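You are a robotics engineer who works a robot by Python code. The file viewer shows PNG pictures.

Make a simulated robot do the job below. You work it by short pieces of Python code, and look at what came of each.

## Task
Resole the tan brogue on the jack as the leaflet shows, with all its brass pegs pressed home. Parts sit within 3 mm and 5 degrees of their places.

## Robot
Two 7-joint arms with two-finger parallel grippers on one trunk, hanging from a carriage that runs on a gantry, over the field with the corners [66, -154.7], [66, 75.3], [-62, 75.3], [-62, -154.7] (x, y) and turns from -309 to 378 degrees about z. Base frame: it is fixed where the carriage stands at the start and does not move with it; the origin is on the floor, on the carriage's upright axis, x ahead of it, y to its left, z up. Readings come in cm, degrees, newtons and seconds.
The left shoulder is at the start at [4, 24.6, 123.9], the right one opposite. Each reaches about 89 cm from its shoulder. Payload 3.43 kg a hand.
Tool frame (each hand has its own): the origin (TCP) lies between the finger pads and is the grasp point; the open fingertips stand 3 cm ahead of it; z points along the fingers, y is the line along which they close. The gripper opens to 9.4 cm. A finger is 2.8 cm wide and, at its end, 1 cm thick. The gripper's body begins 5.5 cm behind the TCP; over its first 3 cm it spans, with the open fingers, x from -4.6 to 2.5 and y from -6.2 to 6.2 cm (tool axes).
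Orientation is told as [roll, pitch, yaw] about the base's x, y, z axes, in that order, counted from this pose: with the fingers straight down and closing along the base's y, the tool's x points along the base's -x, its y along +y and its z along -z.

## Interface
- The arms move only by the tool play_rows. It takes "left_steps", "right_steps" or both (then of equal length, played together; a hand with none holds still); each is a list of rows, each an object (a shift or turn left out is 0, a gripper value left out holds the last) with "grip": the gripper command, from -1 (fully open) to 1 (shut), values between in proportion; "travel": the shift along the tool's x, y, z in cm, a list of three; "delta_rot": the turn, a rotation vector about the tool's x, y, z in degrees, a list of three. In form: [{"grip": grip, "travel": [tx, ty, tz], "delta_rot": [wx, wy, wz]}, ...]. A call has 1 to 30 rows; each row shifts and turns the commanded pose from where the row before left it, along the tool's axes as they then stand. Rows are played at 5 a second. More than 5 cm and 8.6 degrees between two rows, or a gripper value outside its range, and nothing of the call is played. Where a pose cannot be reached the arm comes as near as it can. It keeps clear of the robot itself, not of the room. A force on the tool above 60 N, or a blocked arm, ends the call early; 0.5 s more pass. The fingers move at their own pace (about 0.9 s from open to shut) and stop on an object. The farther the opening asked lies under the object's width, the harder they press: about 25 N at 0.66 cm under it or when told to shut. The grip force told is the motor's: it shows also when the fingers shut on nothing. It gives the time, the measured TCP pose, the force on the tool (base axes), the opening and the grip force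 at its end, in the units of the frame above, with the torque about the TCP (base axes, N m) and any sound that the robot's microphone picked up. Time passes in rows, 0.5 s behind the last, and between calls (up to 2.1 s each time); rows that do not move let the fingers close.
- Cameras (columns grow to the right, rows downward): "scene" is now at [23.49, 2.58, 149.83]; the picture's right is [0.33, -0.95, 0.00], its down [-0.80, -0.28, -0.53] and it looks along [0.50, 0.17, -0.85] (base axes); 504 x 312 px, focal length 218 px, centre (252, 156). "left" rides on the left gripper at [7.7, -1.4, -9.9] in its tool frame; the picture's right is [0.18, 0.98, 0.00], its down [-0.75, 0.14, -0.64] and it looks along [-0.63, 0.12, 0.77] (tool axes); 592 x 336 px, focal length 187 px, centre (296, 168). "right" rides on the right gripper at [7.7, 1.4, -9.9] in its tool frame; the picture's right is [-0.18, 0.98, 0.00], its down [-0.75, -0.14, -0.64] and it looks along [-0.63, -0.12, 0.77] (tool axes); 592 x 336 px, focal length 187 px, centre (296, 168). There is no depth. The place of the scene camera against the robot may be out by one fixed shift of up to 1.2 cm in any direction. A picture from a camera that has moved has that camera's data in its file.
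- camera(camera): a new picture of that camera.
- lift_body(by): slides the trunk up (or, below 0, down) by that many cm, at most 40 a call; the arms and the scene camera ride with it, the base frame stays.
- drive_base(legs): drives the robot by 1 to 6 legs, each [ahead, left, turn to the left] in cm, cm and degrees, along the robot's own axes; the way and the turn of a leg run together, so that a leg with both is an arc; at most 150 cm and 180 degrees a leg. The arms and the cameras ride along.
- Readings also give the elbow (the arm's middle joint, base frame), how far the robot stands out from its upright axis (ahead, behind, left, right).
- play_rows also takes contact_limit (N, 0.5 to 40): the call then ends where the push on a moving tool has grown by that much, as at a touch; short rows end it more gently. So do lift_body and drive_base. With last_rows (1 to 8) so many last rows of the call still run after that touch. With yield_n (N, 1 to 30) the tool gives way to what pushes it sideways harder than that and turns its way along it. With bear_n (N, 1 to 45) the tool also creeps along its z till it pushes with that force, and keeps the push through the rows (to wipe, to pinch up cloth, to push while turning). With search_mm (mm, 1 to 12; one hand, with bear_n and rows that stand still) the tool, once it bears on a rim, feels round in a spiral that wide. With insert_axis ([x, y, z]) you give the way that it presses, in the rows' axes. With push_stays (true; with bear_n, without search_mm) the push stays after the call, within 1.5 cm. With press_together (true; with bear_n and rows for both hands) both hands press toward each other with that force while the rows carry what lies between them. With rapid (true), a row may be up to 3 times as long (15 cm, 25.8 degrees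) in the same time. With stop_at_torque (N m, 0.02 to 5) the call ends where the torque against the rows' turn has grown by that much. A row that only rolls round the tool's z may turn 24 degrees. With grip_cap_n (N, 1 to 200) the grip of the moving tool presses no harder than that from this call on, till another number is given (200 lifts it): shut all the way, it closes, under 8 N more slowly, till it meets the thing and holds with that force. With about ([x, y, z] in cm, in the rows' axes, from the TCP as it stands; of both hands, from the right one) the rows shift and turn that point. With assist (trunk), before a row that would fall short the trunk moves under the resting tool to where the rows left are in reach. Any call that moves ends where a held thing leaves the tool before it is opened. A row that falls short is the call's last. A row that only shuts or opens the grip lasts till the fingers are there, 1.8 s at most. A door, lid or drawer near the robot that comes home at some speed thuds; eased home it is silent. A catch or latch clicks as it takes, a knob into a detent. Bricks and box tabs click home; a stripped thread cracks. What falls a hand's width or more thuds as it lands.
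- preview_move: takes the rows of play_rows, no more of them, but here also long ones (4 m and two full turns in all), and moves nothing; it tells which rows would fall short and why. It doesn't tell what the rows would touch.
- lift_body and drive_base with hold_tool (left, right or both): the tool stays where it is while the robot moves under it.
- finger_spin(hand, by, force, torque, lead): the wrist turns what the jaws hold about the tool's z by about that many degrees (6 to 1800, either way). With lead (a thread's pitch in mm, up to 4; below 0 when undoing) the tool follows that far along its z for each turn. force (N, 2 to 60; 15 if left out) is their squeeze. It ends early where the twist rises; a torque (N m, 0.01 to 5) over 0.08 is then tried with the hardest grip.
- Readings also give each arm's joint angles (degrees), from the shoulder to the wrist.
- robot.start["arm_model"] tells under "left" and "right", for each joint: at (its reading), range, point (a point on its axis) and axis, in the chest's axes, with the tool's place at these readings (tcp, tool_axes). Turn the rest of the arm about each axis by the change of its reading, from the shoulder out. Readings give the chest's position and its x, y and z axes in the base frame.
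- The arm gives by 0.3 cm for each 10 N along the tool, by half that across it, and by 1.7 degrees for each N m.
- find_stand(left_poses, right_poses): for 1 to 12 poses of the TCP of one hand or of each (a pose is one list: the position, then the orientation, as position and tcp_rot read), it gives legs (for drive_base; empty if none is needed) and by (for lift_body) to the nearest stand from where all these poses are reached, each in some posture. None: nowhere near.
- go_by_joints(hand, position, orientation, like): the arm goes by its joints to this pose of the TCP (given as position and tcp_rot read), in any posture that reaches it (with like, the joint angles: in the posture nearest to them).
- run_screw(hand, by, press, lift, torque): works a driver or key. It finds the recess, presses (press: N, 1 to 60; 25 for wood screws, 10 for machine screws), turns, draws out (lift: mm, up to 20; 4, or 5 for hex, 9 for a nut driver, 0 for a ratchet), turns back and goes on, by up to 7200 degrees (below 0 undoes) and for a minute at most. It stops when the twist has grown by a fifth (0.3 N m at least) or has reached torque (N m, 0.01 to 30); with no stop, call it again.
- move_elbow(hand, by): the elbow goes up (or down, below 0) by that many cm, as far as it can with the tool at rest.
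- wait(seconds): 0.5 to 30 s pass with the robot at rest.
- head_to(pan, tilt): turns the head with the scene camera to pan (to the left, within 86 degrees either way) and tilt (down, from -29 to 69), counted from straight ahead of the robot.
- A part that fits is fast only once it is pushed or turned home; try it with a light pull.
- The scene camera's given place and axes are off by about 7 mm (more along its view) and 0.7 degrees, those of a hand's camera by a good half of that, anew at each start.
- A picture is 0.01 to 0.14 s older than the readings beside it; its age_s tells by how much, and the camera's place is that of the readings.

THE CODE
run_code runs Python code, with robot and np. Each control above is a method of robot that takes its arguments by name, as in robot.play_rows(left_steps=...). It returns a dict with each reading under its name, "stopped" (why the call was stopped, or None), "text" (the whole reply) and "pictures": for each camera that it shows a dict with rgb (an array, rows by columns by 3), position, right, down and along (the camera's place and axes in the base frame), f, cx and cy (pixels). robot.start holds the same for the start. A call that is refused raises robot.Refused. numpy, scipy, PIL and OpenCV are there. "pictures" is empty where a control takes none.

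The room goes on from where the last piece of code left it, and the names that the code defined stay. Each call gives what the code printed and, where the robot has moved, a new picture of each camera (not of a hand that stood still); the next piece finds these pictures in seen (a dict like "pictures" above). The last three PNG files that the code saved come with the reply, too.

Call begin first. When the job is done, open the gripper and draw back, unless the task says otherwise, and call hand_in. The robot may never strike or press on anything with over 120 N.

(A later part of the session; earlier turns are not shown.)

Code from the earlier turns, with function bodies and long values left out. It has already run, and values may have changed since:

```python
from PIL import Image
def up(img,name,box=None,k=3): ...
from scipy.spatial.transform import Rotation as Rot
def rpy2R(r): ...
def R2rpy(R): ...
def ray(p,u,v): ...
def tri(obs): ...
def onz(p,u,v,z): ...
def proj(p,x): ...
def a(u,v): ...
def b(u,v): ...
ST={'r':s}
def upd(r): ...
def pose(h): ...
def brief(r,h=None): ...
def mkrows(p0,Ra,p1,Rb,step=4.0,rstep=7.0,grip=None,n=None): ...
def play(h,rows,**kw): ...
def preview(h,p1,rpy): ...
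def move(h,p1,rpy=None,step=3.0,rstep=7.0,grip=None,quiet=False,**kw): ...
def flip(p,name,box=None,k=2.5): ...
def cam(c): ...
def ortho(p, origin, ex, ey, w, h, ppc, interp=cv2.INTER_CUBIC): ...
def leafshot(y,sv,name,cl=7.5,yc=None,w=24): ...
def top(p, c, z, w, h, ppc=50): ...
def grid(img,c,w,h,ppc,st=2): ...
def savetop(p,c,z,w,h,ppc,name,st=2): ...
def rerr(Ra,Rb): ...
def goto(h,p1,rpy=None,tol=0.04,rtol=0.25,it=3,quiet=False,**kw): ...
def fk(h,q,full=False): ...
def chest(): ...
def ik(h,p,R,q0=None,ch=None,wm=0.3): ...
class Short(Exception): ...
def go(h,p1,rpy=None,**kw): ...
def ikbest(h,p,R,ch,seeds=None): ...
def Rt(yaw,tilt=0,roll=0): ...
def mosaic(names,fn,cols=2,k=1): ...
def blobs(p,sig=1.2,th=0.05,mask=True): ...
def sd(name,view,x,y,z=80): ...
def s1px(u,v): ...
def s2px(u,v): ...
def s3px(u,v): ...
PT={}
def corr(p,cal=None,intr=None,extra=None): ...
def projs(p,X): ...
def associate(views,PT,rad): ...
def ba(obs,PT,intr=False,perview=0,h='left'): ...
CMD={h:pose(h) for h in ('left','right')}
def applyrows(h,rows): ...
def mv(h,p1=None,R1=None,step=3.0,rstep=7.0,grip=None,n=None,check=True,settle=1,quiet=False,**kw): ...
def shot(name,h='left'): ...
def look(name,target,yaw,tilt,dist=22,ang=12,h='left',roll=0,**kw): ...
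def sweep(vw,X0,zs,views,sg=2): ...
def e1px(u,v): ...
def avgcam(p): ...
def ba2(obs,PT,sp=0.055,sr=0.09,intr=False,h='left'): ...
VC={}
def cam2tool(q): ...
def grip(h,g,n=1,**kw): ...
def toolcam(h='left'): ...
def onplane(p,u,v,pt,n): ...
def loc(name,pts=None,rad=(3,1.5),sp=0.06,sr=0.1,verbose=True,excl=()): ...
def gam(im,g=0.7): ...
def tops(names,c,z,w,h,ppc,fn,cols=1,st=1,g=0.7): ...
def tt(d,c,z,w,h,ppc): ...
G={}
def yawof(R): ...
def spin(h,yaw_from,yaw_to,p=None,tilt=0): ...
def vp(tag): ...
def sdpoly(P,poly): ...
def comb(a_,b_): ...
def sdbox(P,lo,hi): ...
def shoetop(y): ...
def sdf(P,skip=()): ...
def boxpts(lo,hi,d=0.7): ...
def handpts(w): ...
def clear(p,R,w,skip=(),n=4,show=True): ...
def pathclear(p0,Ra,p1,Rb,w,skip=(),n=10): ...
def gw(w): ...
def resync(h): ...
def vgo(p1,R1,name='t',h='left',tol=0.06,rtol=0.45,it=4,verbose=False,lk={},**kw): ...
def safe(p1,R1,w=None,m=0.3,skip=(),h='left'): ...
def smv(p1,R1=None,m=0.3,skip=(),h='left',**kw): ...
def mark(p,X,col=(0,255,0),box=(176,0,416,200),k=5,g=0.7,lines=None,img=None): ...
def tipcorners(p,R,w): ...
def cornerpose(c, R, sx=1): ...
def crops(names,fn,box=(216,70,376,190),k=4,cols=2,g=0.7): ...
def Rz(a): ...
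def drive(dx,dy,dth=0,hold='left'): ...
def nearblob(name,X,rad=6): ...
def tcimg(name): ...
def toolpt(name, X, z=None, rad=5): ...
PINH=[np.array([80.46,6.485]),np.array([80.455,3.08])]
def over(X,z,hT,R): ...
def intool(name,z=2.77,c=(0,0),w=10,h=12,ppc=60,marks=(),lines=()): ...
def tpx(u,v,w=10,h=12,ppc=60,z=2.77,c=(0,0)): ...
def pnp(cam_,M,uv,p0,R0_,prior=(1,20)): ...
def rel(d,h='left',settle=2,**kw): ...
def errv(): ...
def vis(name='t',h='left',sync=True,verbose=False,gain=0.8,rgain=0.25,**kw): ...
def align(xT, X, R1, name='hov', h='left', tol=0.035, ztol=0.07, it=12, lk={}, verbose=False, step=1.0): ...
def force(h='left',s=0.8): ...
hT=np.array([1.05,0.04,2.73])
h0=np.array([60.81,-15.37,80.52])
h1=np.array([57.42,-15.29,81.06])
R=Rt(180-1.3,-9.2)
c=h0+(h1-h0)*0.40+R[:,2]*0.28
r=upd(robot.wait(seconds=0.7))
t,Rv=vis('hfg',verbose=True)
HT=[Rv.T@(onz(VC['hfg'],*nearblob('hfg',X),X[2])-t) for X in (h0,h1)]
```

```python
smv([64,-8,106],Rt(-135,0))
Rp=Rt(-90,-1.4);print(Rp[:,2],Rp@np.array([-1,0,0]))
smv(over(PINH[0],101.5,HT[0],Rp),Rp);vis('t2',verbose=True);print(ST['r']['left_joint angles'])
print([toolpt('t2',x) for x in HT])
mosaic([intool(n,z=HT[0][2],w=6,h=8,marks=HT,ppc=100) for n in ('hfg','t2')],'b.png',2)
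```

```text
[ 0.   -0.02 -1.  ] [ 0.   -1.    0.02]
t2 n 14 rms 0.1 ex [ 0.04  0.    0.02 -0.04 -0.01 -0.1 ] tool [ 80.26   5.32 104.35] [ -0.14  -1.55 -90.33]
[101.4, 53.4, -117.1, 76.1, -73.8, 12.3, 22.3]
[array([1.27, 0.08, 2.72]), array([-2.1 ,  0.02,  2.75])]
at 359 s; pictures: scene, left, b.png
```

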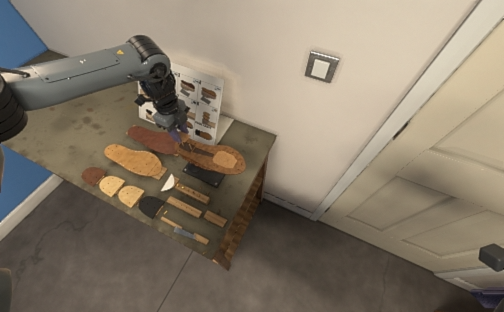

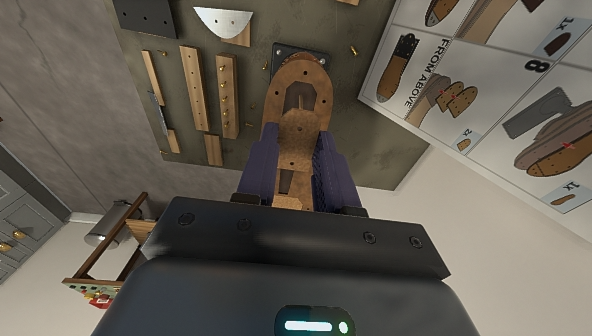

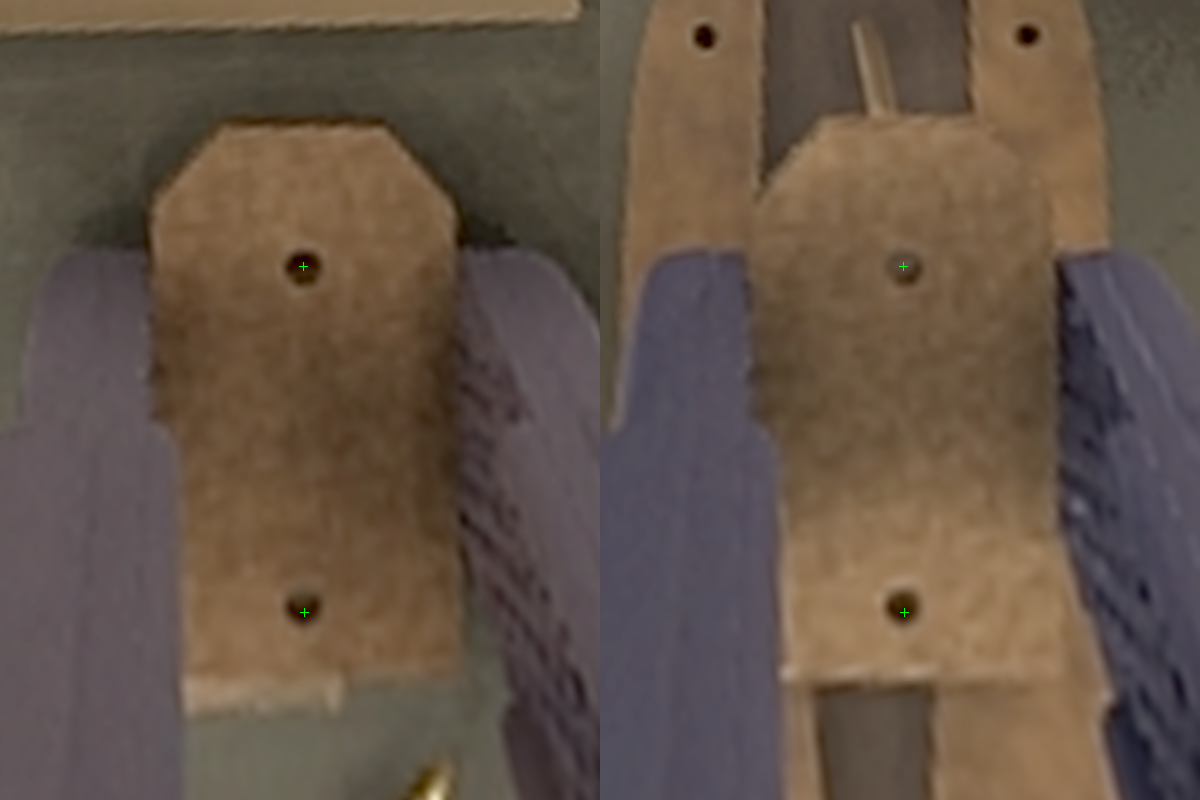

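```python
HT=[np.array([1.33,0.04,2.72]),np.array([-2.06,0.03,2.72])]
mB=(HT[0]+HT[1])/2+[0,0,0.3];PM=(PINH[0]+PINH[1])/2
align(mB,[*PM,99.0],Rp,tol=0.15,ztol=0.15)
t,Rv=align(mB,[*PM,98.27],Rp);loc('hov');print([t+Rv@(x+[0,0,.3]) for x in HT])
f0=force();r=rel([0,0,-0.45],n=1);f1=force();t,Rv=vis('t1',sync=False);print(f0,f1,[t+Rv@(x+[0,0,.3]) for x in HT])
mosaic([intool(n,z=HT[0][2],w=7,h=9,marks=HT,ppc=90) for n in ('hov','t1')],'b.png',2)
```

```text
align 1 err [-0.08, -0.043, 0.069] rot [-0.18  0.11  0.12] F [1.0, 0.1, -0.6]
left t 363.6 pos [80.65, 5.19, 101.16] rot [-0.1, -1.5, -89.9] F [-0.6, -0.5, -0.3] T [0.03, -0.02, 0.01] w 3.02 g 25.0 stop None
    cmd [ 80.21   5.25 101.33] meas-cmd [ 0.44 -0.06 -0.17] rot err 0.17 q [97.5, 52.3, -117.0, 74.2, -70.4, 11.4, 22.7]
align 12 err [-0.056, -0.063, 0.053] rot [-0.12  0.11  0.15] F [0.3, 0.5, -0.2]
hov n 14 rms 0.1 ex [-0.07  0.03 -0.07 -0.01  0.01 -0.04] tool [ 80.37   5.16 101.33] [ -0.11  -1.52 -89.85]
[array([80.4 ,  6.41, 98.28]), array([80.4 ,  3.03, 98.37])]
[-0.05 -0.16  0.14] [-0.08  0.58  0.14] [array([80.42,  6.43, 97.87]), array([80.42,  3.04, 97.96])]
at 369 s; pictures: scene, left, b.png
```

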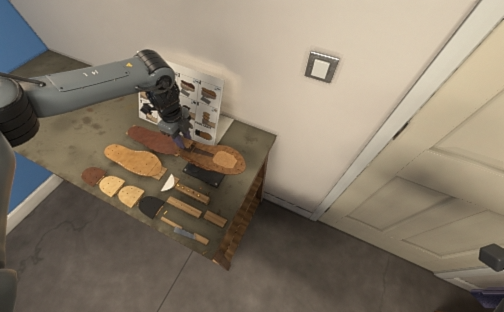

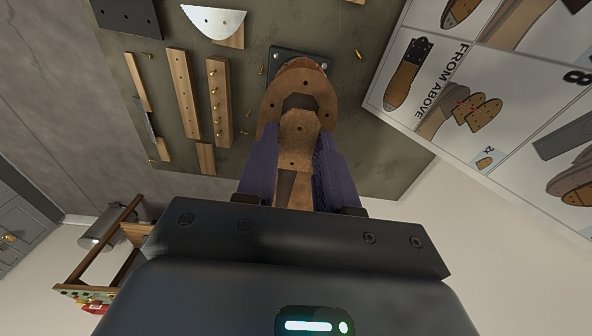

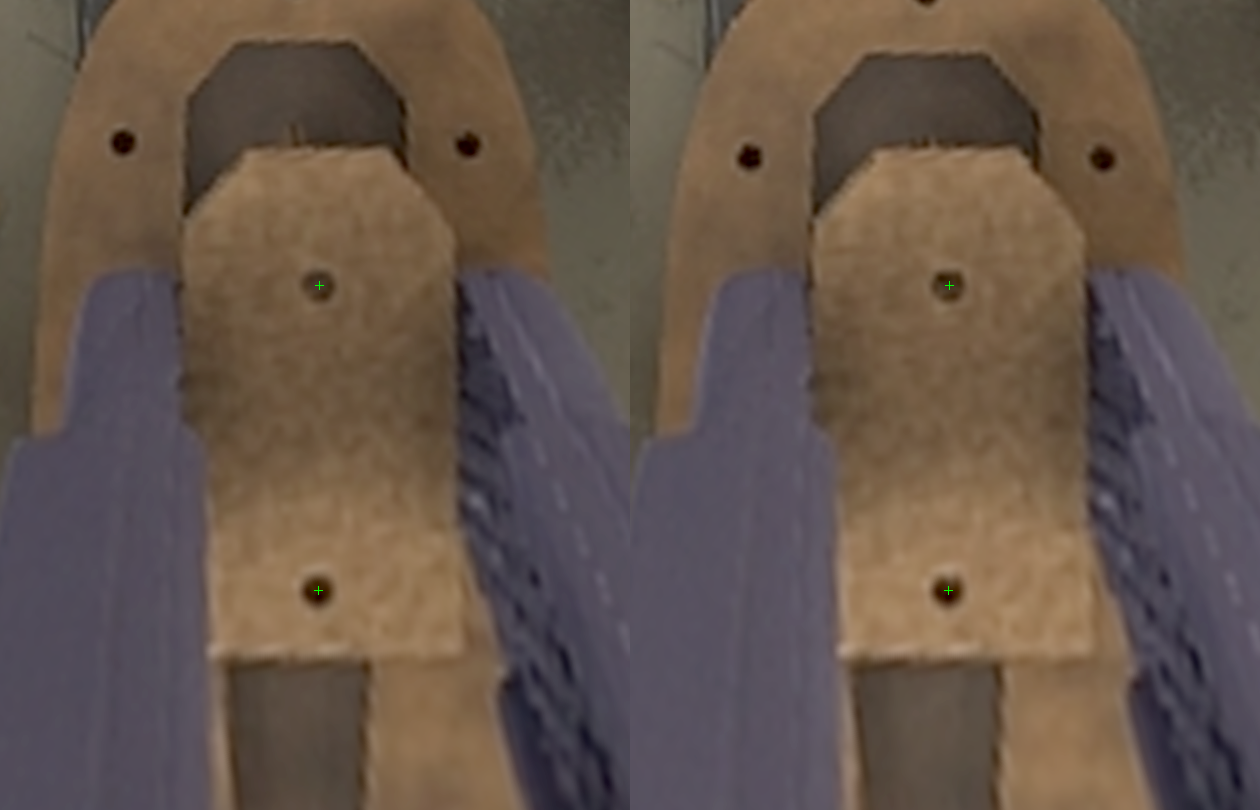

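```python
r=rel([0.02,0.03,-0.35],n=1);f1=force();t,Rv=vis('t2',sync=False);print(f1,[t+Rv@(x+[0,0,.3]) for x in HT])
mosaic([intool(n,z=HT[0][2],w=7,h=9,marks=HT,ppc=90) for n in ('t1','t2')],'b.png',2)
```

```text
[-0.11  0.24  0.31] [array([80.46,  6.45, 97.49]), array([80.46,  3.06, 97.58])]
at 371 s; pictures: scene, left, b.png
```

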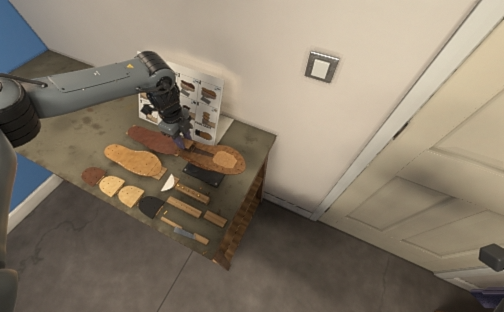

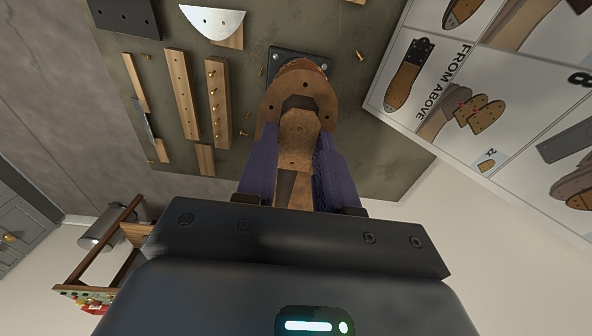

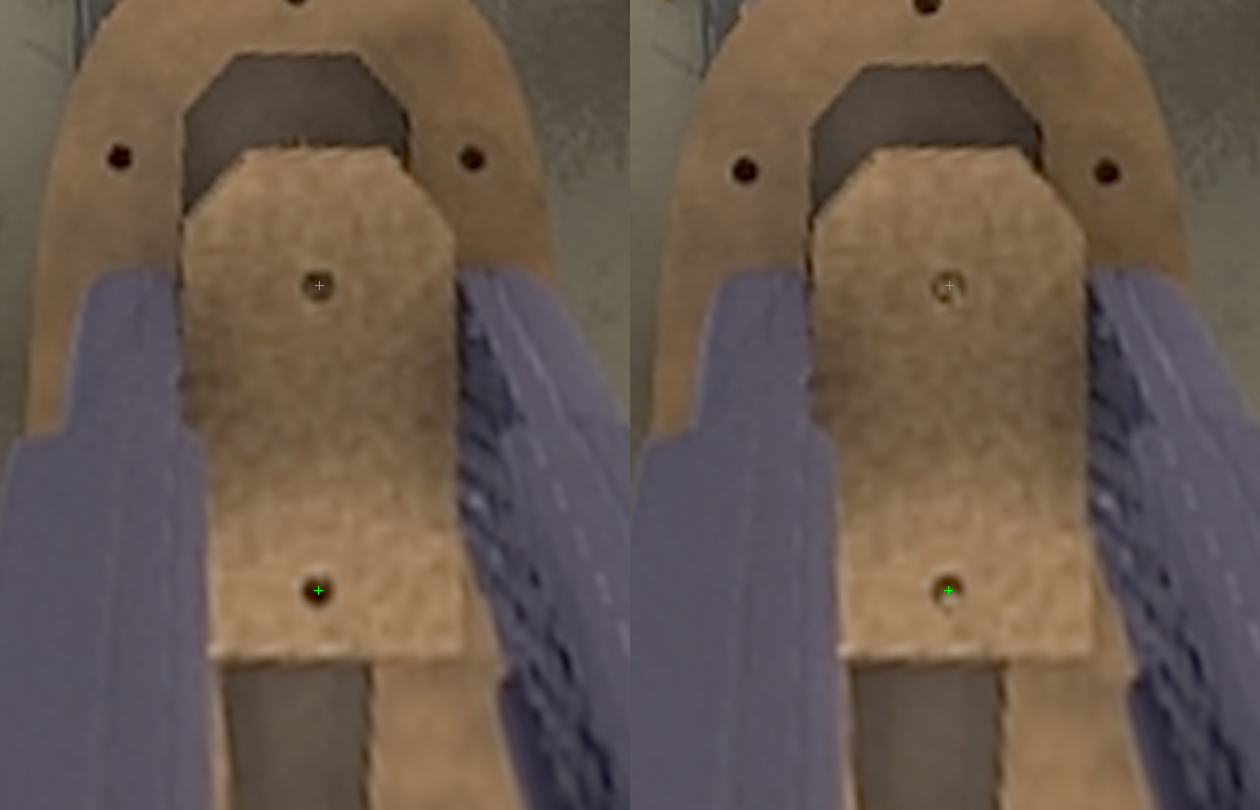

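```python
r=rel([0,0,-1.4],n=3,contact_limit=5,quiet=False);t,Rv=vis('t1');print(force(),t+Rv@mB)
if not r['stopped']:
    r=mv('left',np.array([*PM,95.0])-Rp@mB,Rp,n=4,contact_limit=5);t,Rv=vis('t1',sync=False);print(force(),t+Rv@mB)
    if (t+Rv@mB)[2]<95.35:
        r=grip('left',gw(4.0));upd(robot.wait(seconds=0.5));rel([0,0,4],step=1.5);vis('t2')
mosaic([intool('t1',z=HT[0][2],w=10,h=10,marks=HT),grid(gam(top(VC['t2'],(80.5,4),95.1,10,10,60)),(80.5,4),10,10,60,1)],'b.png',2)
```

```text
left t 371.7 pos [80.39, 5.17, 99.0] rot [-0.1, -1.6, -89.8] F [0.5, -1.9, 0.4] T [-0.02, -0.01, 0.03] w 3.02 g 25.4 stop None
    cmd [80.39  5.19 99.13] meas-cmd [ 0.   -0.02 -0.13] rot err 0.3 q [94.5, 51.6, -117.6, 72.7, -67.1, 11.1, 22.5]
[ 0.72 -2.22  0.46] [80.46  4.81 95.99]
left t 373.7 pos [80.49, 5.09, 98.09] rot [-0.1, -1.5, -89.8] F [0.8, -1.3, 0.6] T [0.0, -0.05, 0.0] w 3.02 g 25.0 stop None
    cmd [80.42  5.22 98.01] meas-cmd [ 0.07 -0.13  0.08] rot err 0.24 q [93.3, 51.2, -117.6, 72.1, -66.2, 10.9, 22.5]
[ 0.25 -0.54  0.33] [80.46  4.76 95.06]
at 377 s; pictures: scene, left, b.png
```

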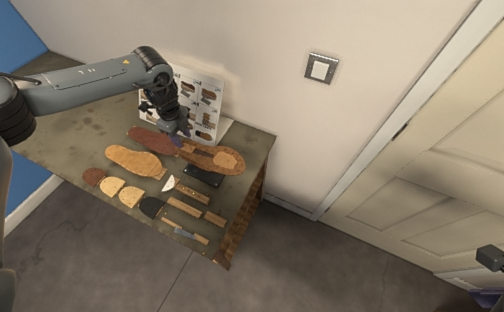

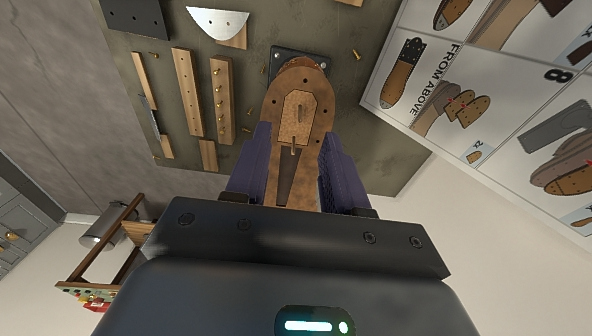

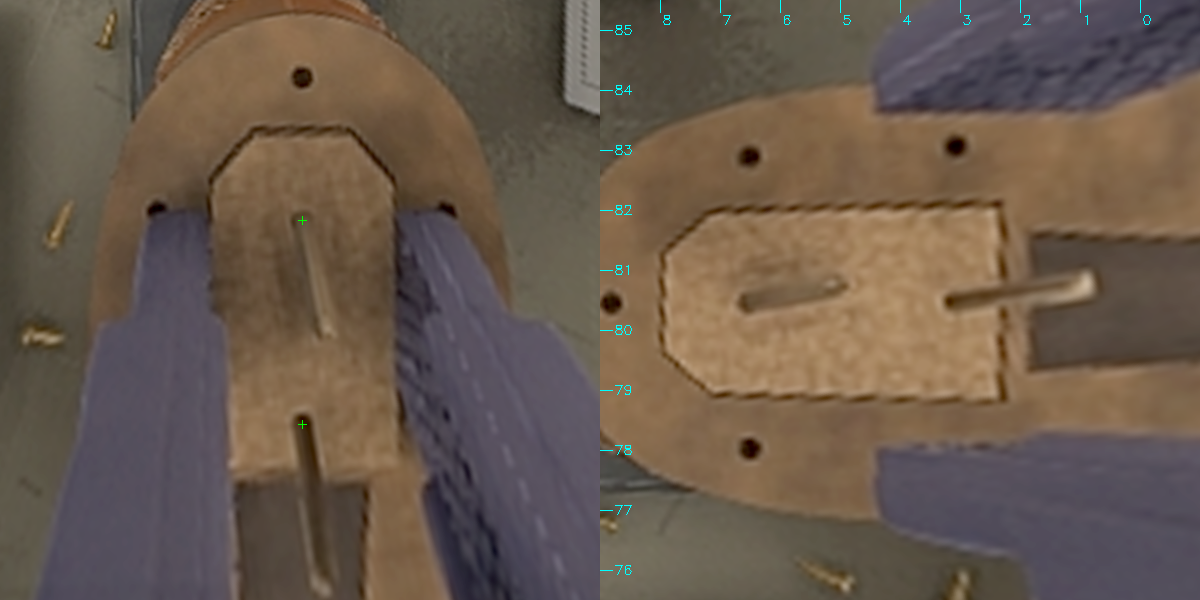

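```python
smv([78,3,106]);smv([58,-6,102],Rt(-85.2,0));grip('left',gw(2.8))
R=Rt(-85.2,0)
smv([55.78,-7.4,87],R);vis('sh_a',verbose=True)
align([0,0,3],[55.78,-7.4,81.9],R,name='sh_b',tol=0.08,ztol=0.1,it=5)
sh=[G[k] for k in ('shA','shC','shD','shB','shA')]
Image.fromarray(np.hstack([mark(VC[n],tipcorners(np.array([55.78,-7.4,83.1]),R,2.8),lines=[sh],box=(226,40,366,200),k=5) for n in ('sh_a','sh_b')])).save('a.png')
```

```text
left t 382.7 pos [56.1, -7.56, 86.68] rot [0.1, 0.2, -85.2] F [0.1, -0.3, 0.2] T [0.01, 0.02, 0.02] w 2.82 g 0.0 stop None
    cmd [55.78 -7.4  87.  ] meas-cmd [ 0.32 -0.16 -0.32] rot err 0.22 q [77.9, 64.0, -122.8, 120.0, -52.8, -25.3, 53.7]
sh_a n 4 rms 0.1 ex [-0.03  0.01  0.05 -0.01  0.    0.01] tool [55.98 -7.55 86.72] [  0.13   0.27 -85.17]
align 4 err [-0.002, -0.056, -0.039] rot [ 0.2  -0.11 -0.07] F [-0.1, 1.0, -1.0]
at 385 s; pictures: scene, left, a.png
```

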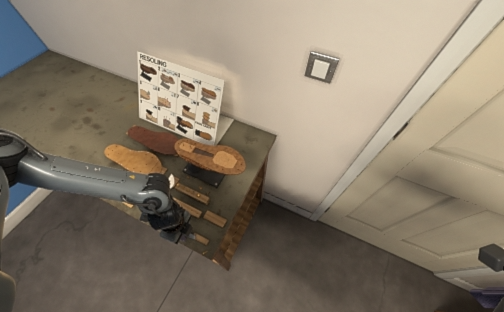

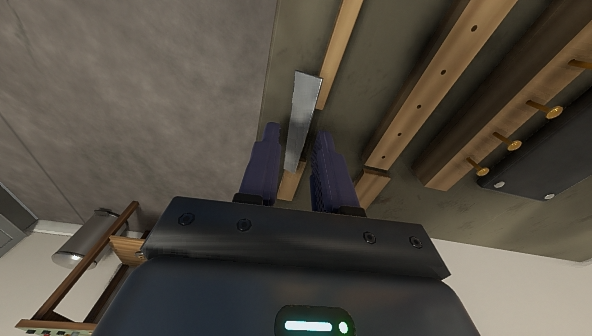

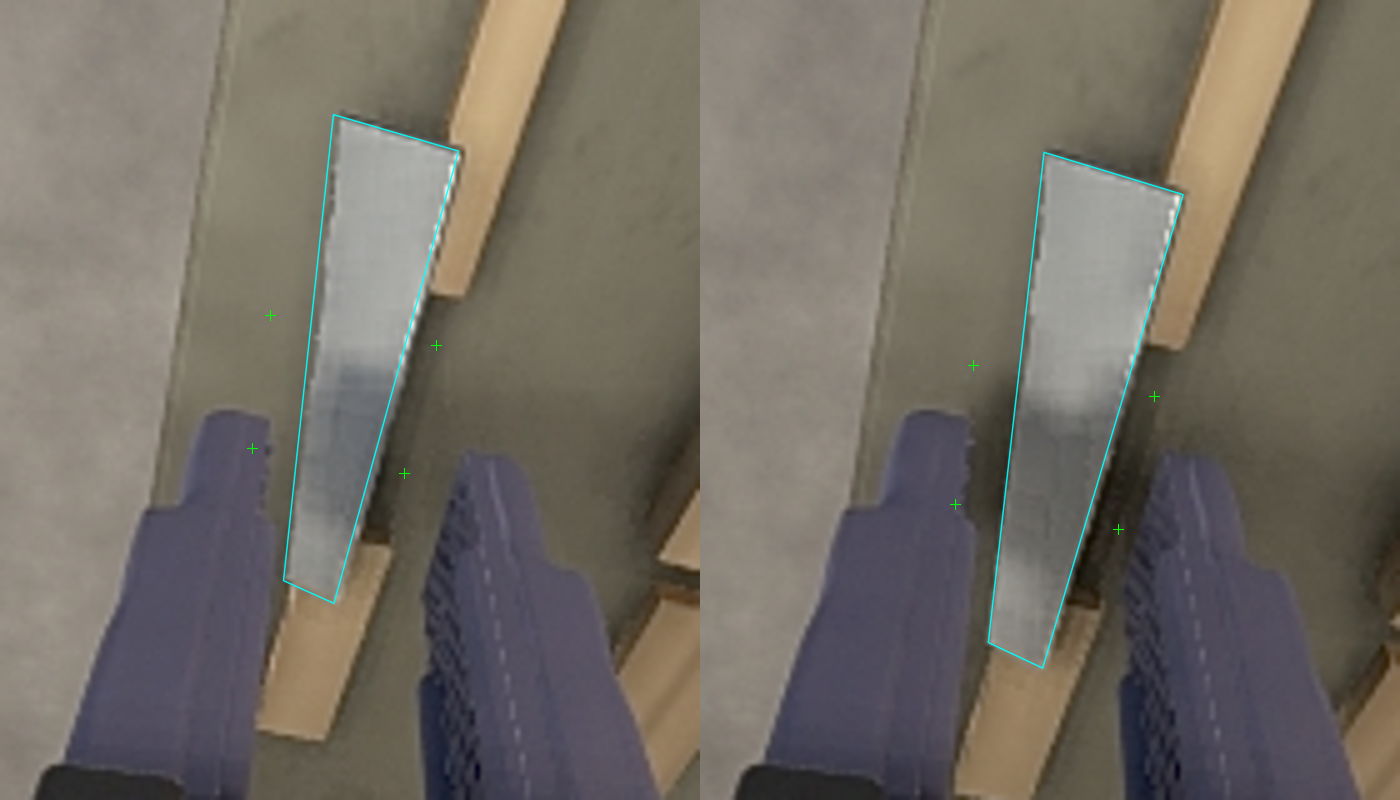

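```python
align([0,0,3],[55.8,-7.4,80.5],R,name='sh_b',tol=0.1,ztol=0.1,it=3)
r=rel([0,0,-0.36],n=2,contact_limit=3,quiet=False);print(vis('t1',sync=False)[0])
r=grip('left',1,grip_cap_n=6);r=upd(robot.wait(seconds=1.0));brief(r,'left');vis('shg',sync=False)
Image.fromarray(np.hstack([mark(VC[n],[],lines=[sh],box=(226,40,366,200),k=5) for n in ('t1','shg')])).save('a.png')
```

```text
align 2 err [-0.014, 0.054, -0.056] rot [ 0.2  -0.11 -0.  ] F [0.0, -0.1, -0.9]
left t 387.2 pos [55.92, -7.46, 83.07] rot [0.1, 0.2, -85.2] F [0.2, 0.4, -0.4] T [0.04, 0.0, -0.01] w 2.82 g 0.1 stop None
    cmd [55.79 -7.35 83.08] meas-cmd [ 0.13 -0.11 -0.01] rot err 0.22 q [72.7, 61.2, -123.2, 114.5, -47.1, -26.1, 50.2]
[55.82 -7.38 83.12]
left t 390.3 pos [55.54, -7.52, 83.17] rot [-0.7, 0.2, -85.5] F [-5.6, 0.3, 2.7] T [-0.02, 0.1, -0.15] w 0.18 g 6.0 stop None
at 390 s; pictures: scene, left, a.png
```

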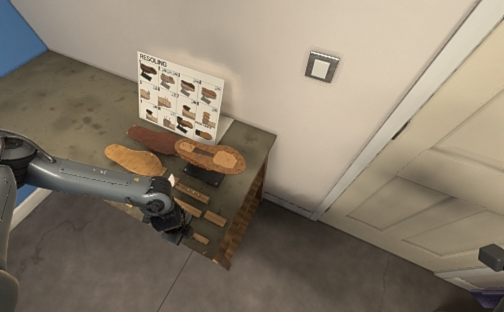

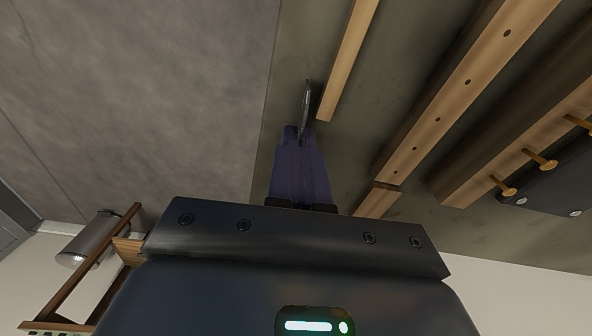

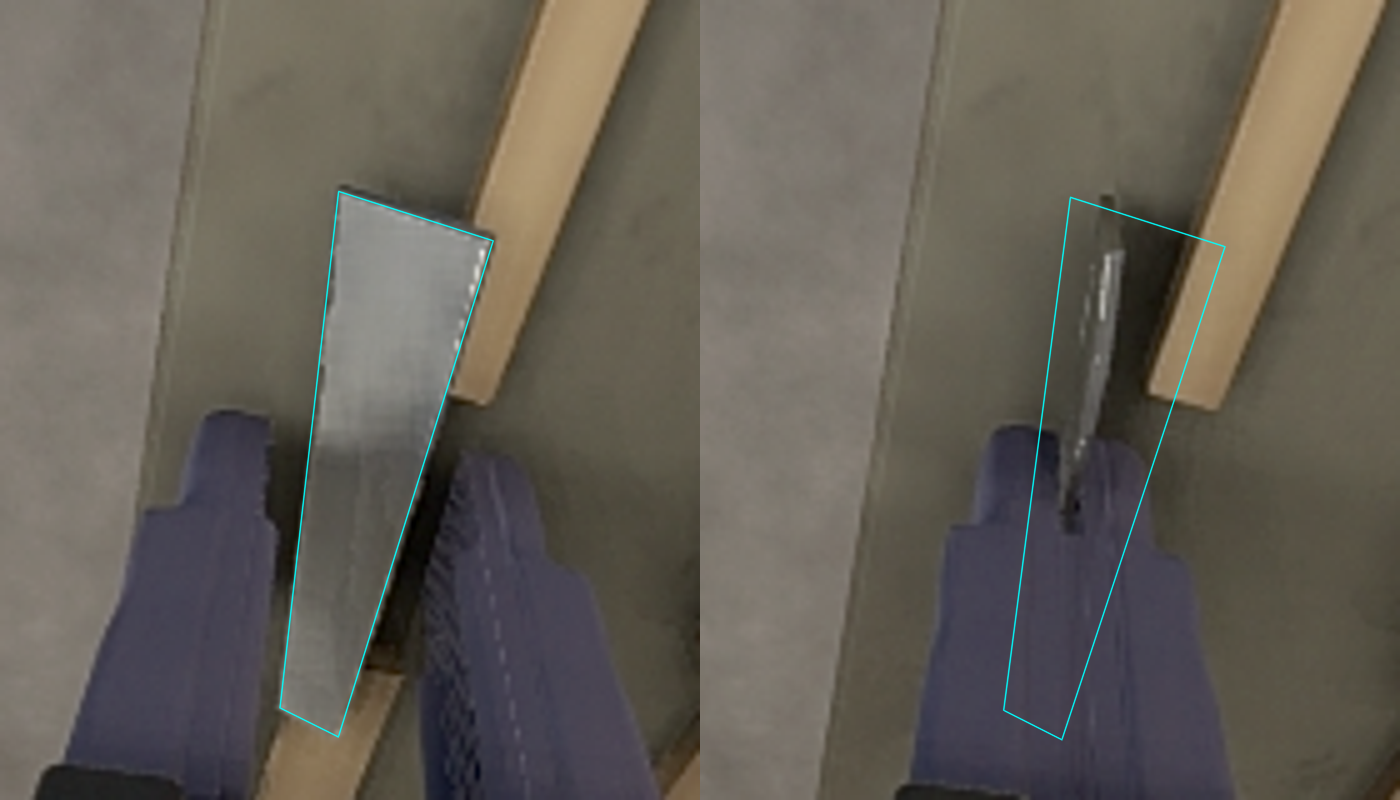

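```python
r=rel([-0.45,0,0.1],n=2,quiet=False);r=rel([0,0,2.0],step=0.8,quiet=False);vis()
Rl=Rot.from_euler('y',25,degrees=True).as_matrix()@Rt(-90,0);print(Rl[:,2],R2rpy(Rl))
pl=np.array([59.2,-5.5,80.78])-3*Rl[:,2];clear(pl,Rl,1.0)
smv(pl+[0,0,2.5],Rl,skip=());vis('t1')
align([0,0,3],[59.2,-5.5,80.8],Rl,tol=0.15,ztol=0.06,it=4)
r=grip('left',gw(0.9));r=upd(robot.wait(seconds=0.7));brief(r,'left');vis('t2',sync=False)
crops(['t1','t2'],'a.png',box=(216,40,376,190))
```

```text
left t 391.1 pos [55.47, -7.39, 83.19] rot [-0.4, 0.2, -85.3] F [-1.2, 0.5, -0.6] T [-0.03, 0.01, -0.03] w 0.13 g 6.1 stop None
    cmd [55.34 -7.35 83.18] meas-cmd [ 0.13 -0.04  0.01] rot err 0.46 q [72.7, 61.6, -123.1, 115.2, -47.5, -26.2, 50.5]
left t 392.2 pos [55.34, -7.36, 85.09] rot [-0.4, 0.2, -85.3] F [0.4, -0.3, -0.5] T [-0.01, 0.0, 0.04] w 0.13 g 5.4 stop None
    cmd [55.34 -7.35 85.18] meas-cmd [ 0.   -0.01 -0.09] rot err 0.46 q [74.8, 63.7, -122.1, 118.3, -50.8, -26.0, 51.9]
[-0.42  0.   -0.91] [-25.   0. -90.]
[(0.12, 'fingers', 'table'), (0.89, 'fingers', 'blkS'), (0.93, 'fingers', 'srack'), (1.54, 'body', 'lpegs')]
align 3 err [-0.052, -0.063, 0.006] rot [ 0.06 -0.06 -0.02] F [-0.3, -0.1, -0.5]
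left t 397.6 pos [60.38, -5.54, 83.46] rot [-25.1, 0.0, -90.0] F [0.0, 0.5, 0.4] T [0.0, -0.01, -0.01] w 0.85 g 0.0 stop None
at 398 s; pictures: scene, left, a.png
```

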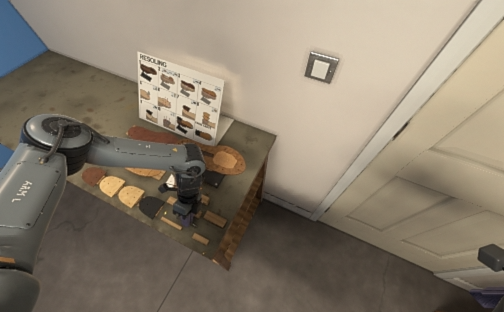

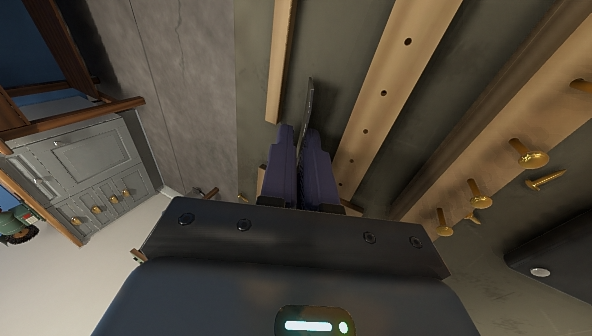

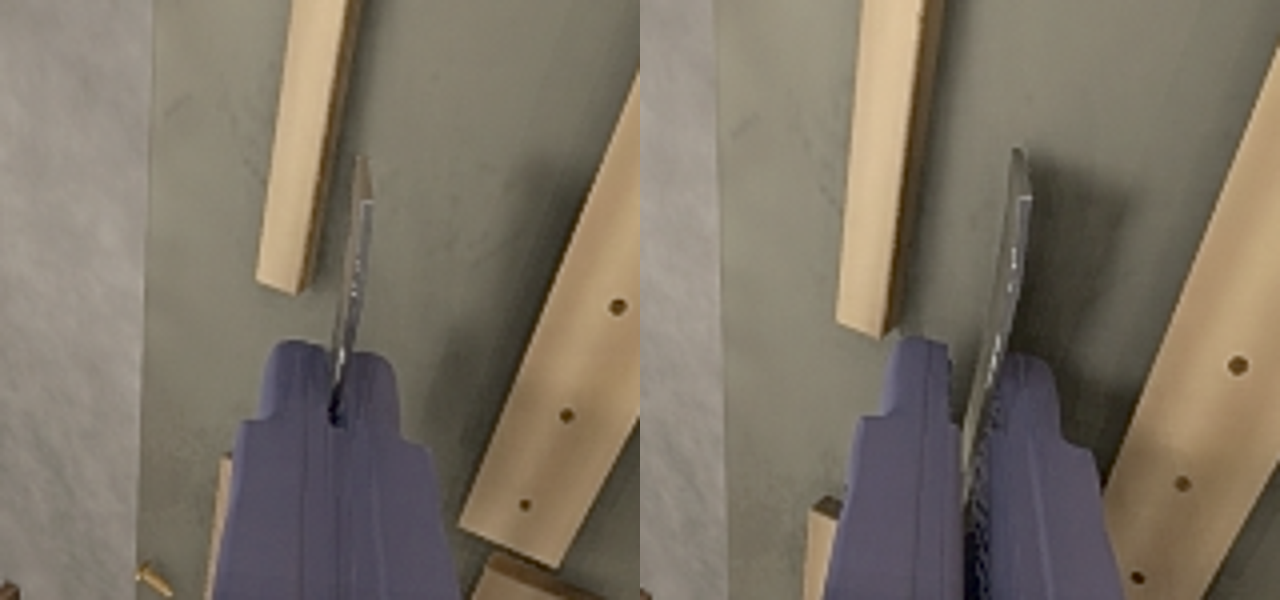

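```python
rel([0.5,0,0.5],n=5);rel(-Rl[:,2]*3,n=5);shot('t1')
smv([60,-5.5,89],Rt(-90,0));grip('left',gw(3.0));vis('sh_a',verbose=True)
tops(['sh_a'],(59.5,-5),80.2,14,8,70,'a.png')
```

```text
sh_a n 4 rms 0.05 ex [-0.07  0.06 -0.    0.05  0.05 -0.02] tool [60.03 -5.5  88.82] [ -0.18  -0.02 -89.97]
at 403 s; pictures: scene, left, a.png
```

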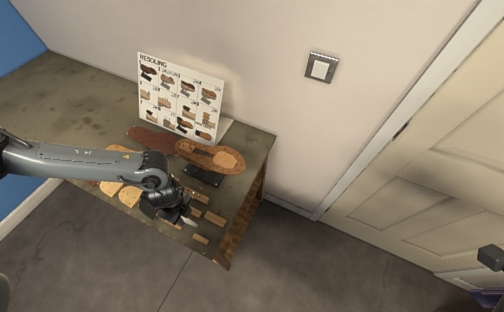

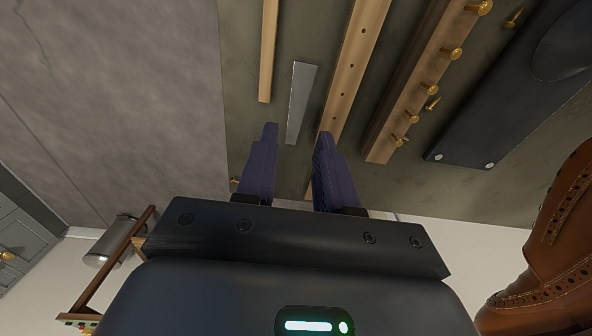

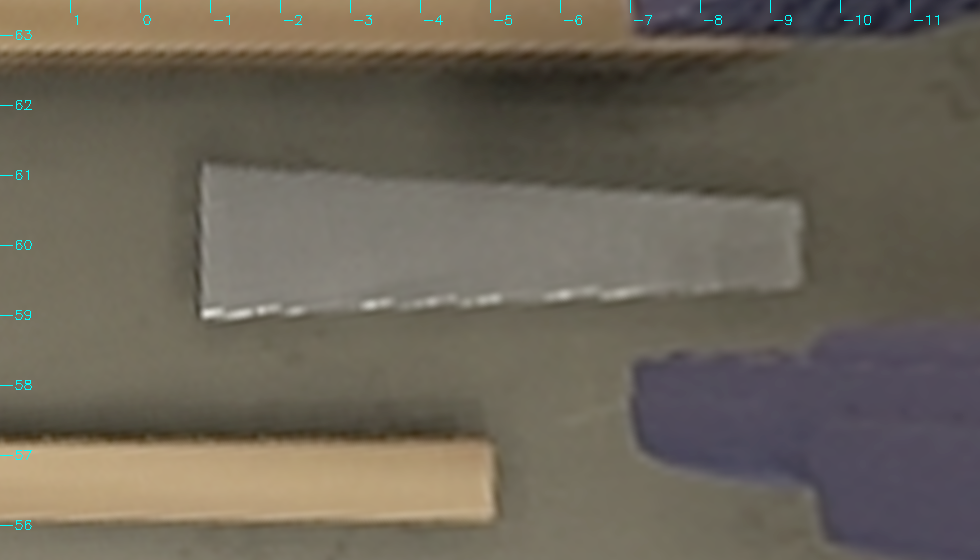

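```python
R=Rt(-90,0);grip('left',gw(2.15))
smv([60.0,-5.7,85.3],R);align([0,0,3],[60.0,-5.7,81.8],R,tol=0.06,ztol=0.15,it=5)
align([0,0,3],[60.0,-5.7,80.45],R,tol=0.07,ztol=0.1,it=5)
r=rel([0,0,-0.5],n=3,contact_limit=2.5,quiet=False);print(vis('t1',sync=False)[0],force())
r=grip('left',1,grip_cap_n=12);r=upd(robot.wait(seconds=1.0));brief(r,'left');t,Rv=vis('shg',sync=False);print(t)
r=rel([0,0,2.0],step=0.7,quiet=False);shot('t2')
mosaic([intool(n,z=2.8,w=6,h=11,c=(0.5,0),ppc=70,lines=[[(-6,0.04),(6,0.04)]]) for n in ('t1','shg','t2')],'b.png',3)
```

```text
align 5 err [-0.001, 0.081, 0.017] rot [-0.04  0.11  0.07] F [0.7, 0.2, -0.3]
align 1 err [-0.011, 0.03, 0.083] rot [ 0.04  0.09 -0.  ] F [-1.1, 0.2, -0.4]
left t 409.2 pos [60.07, -5.57, 83.04] rot [-0.1, 0.1, -90.0] F [0.3, -0.3, 0.2] T [0.01, -0.01, -0.01] w 2.12 g 0.0 stop stopped in row 3 (left hand): the force on the tool changed by as much as was asked; the commanded pose now lies on the row's line, as far along as the tool got
    cmd [60.07 -5.57 83.04] meas-cmd [0. 0. 0.] rot err 0.0 q [73.5, 59.9, -120.7, 107.5, -48.3, -20.2, 42.1]
[59.95 -5.67 83.05] [-0.09 -0.01  0.38]
left t 412.2 pos [60.1, -5.59, 83.03] rot [-0.1, 0.0, -90.1] F [0.5, -0.2, 0.4] T [-0.01, 0.03, -0.03] w 1.63 g 11.2 stop None
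[59.97 -5.67 83.07]
left t 413.3 pos [60.1, -5.79, 84.71] rot [-0.1, 0.0, -90.0] F [-0.1, 1.1, 0.1] T [-0.04, 0.01, 0.04] w 1.63 g 11.3 stop None
    cmd [60.07 -5.57 85.04] meas-cmd [ 0.03 -0.22 -0.33] rot err 0.1 q [75.3, 61.5, -119.6, 110.4, -51.1, -20.2, 43.4]
at 413 s; pictures: scene, left, b.png
```

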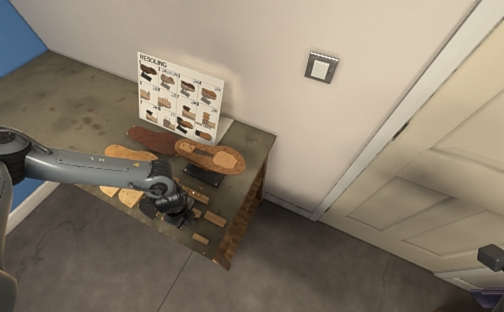

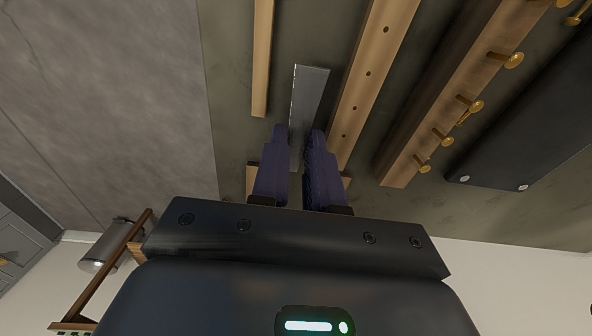

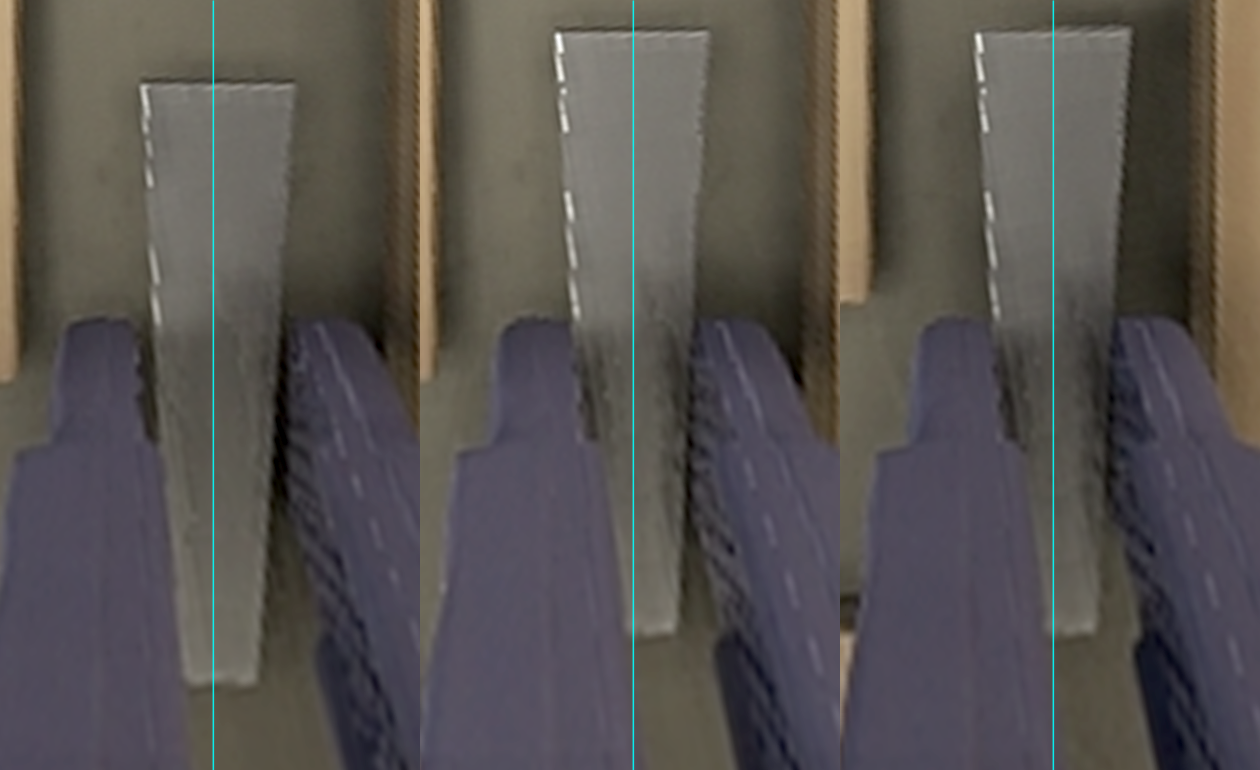

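```python
def align(xT,X,R1,name='hov',h='left',tol=0.04,ztol=0.07,it=12,lk={},verbose=False,step=1.0,gain=0.65,log=False):
    xT=np.array(xT,float);X=np.array(X,float)
    r=mv(h,X-R1@xT,R1,settle=1,quiet=True,step=step);L=[]
    for i in range(it):
        if r['stopped']: print('stopped');return None
        t,R=vis(name,h,sync=False,verbose=verbose,**lk);e=t+R@xT-X;L.append(e.round(2).tolist())
        if np.linalg.norm(e[:2])<tol*(1+0.08*i) and abs(e[2])<ztol*(1+0.08*i) or i==it-1: break
        d=-e*(gain if np.linalg.norm(e)<0.2 else 0.9)
        if abs(e[2])<ztol*0.6: d[2]=0
        rows=mkrows(*CMD[h],CMD[h][0]+d,CMD[h][1],n=1);r=play(h,rows);applyrows(h,rows)
    CMD[h]=(t+R@xT-CMD[h][1]@xT,CMD[h][1])
    print('align',i+1,'err',e.round(3).tolist(),'rot',Rot.from_matrix(R@R1.T).as_rotvec(degrees=True),'F',r[h+'_wrist_force'],L if log else '')
    return t,R
Rp=Rt(-90,-10.8);cT=np.array([1.25,0.05,3.03]);PC=np.array([80.465,-2.35,96.09])
smv([62,-4,104]);smv(PC+[0,0,5]-Rp@cT,Rp);vis('t1')
t,Rv=align(cT,PC+[0,0,0.9],Rp,log=True)
pk=[G[k] for k in ('ps_wl','ps_nl','ps_nr','ps_wr','ps_wl')]
shT=[(5.54,-1.05,2.83),(5.54,1.15,2.83),(-3.04,0.66,2.83),(-3.04,-0.56,2.83),(5.54,-1.05,2.83)]
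Image.fromarray(np.hstack([intool('hov',z=2.83,w=6,h=12,c=(1.2,0),ppc=75,lines=[shT]),mark(VC['t1'],[],lines=[pk],box=(236,30,356,210),k=5)])).save('a.png')
```

```text
align 6 err [-0.012, 0.023, -0.05] rot [0.16 0.03 0.21] F [0.0, 0.0, -0.4] [[-0.16, 0.11, 0.08], [-0.1, -0.03, -0.07], [-0.01, -0.13, 0.01], [-0.03, -0.06, -0.01], [0.06, -0.01, 0.01], [-0.01, 0.02, -0.05]]
at 421 s; pictures: scene, left, a.png
```

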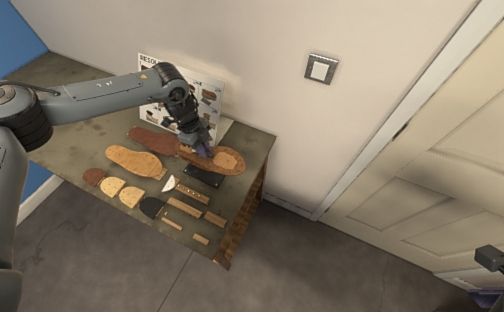

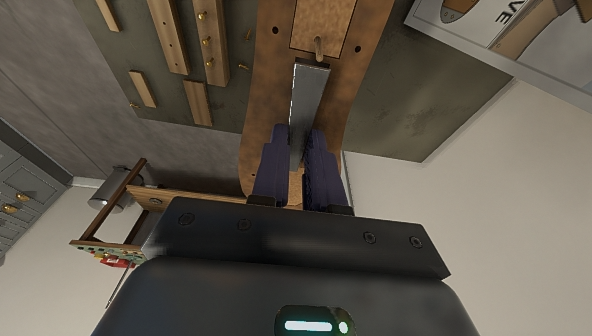

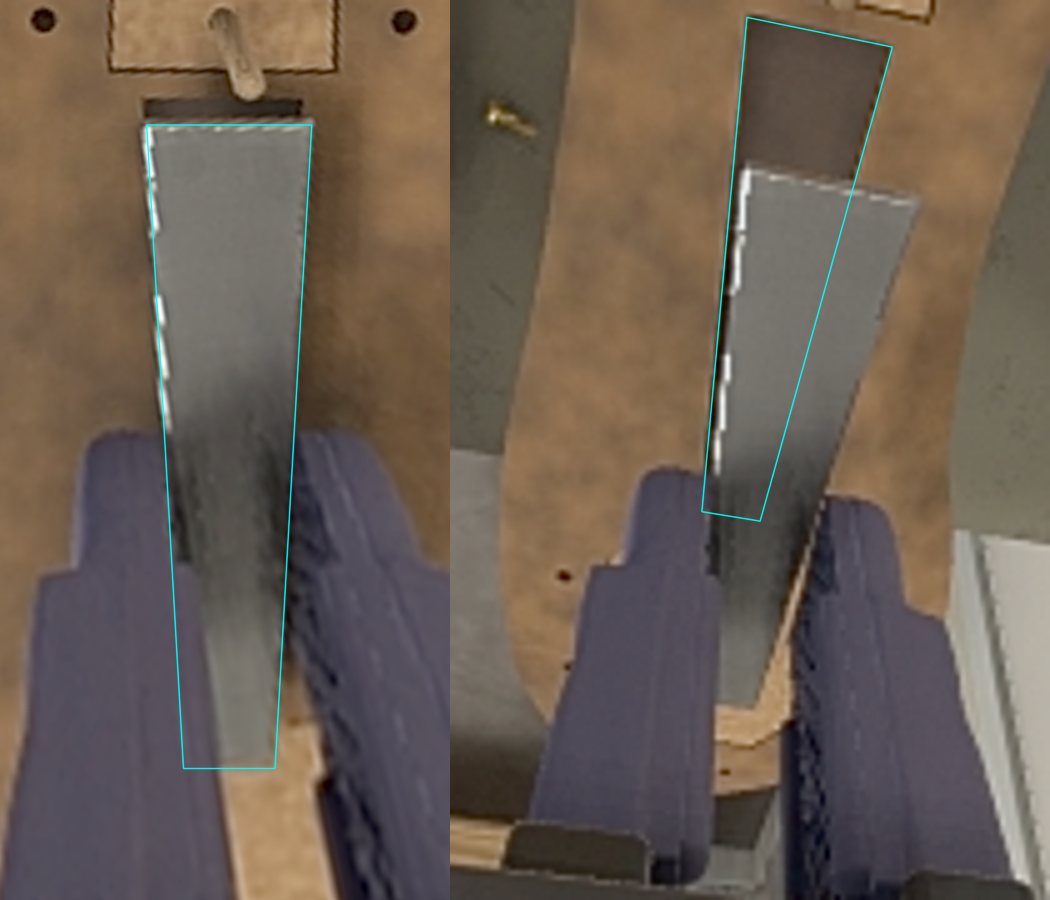

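```python
t,Rv=align(cT,PC+[0,0,0.12],Rp,log=True,tol=0.03,ztol=0.05,it=14);loc('hov')
W=[t+Rv@(np.array(x)+[0,0,.2]) for x in shT[:4]];print(np.array(W));print(force())
Image.fromarray(intool('hov',z=2.83,w=6,h=12,c=(1.2,0),ppc=85)).save('a.png')
```

```text
align 9 err [0.025, -0.01, 0.012] rot [0.13 0.01 0.4 ] F [0.9, 0.4, -0.2] [[-0.09, 0.0, -0.04], [0.06, -0.03, 0.06], [0.02, 0.06, 0.04], [-0.05, 0.03, 0.04], [-0.05, 0.04, 0.05], [-0.06, 0.02, 0.03], [0.07, -0.08, 0.02], [0.06, -0.05, 0.03], [0.03, -0.01, 0.01]]
hov n 6 rms 0.51 ex [ 0.01 -0.01  0.06  0.06 -0.04  0.13] tool [80.45 -3.03 99.43] [ -0.01 -10.67 -89.6 ]
[[79.36  1.85 95.43]
 [81.56  1.86 95.43]
 [81.13 -6.57 97.02]
 [79.91 -6.58 97.02]]
[ 0.04  0.18 -0.42]
at 426 s; pictures: scene, left, a.png
```

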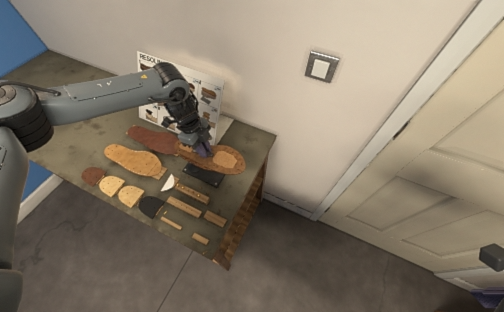

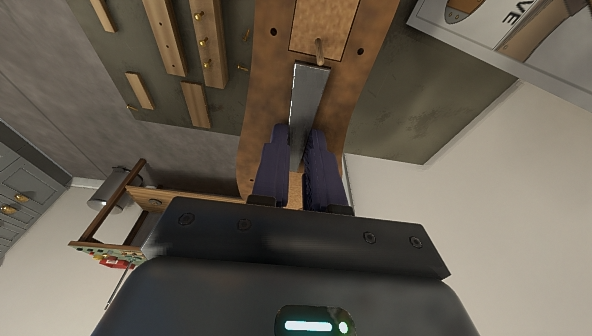

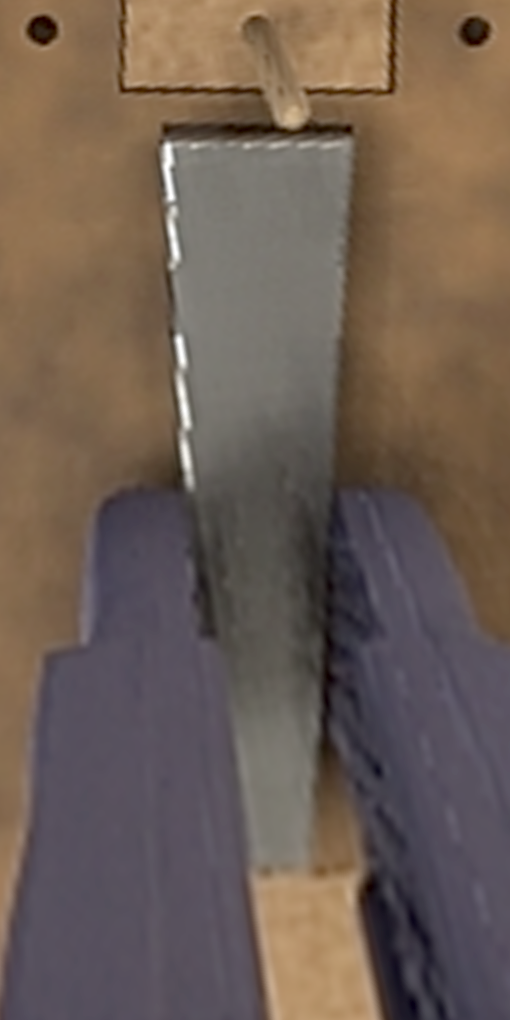

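```python
r=grip('left',gw(2.6));upd(robot.wait(seconds=0.5));rel([0,0,4],step=1.5);grip('left',gw(6));vis('t1')
smv([81,-6,105],Rt(-90,8));vis('t2')
tops(['t1','t2'],(80.5,-2.5),96.05,14,6,90,'a.png')
```

```text
at 431 s; pictures: scene, left, a.png
```

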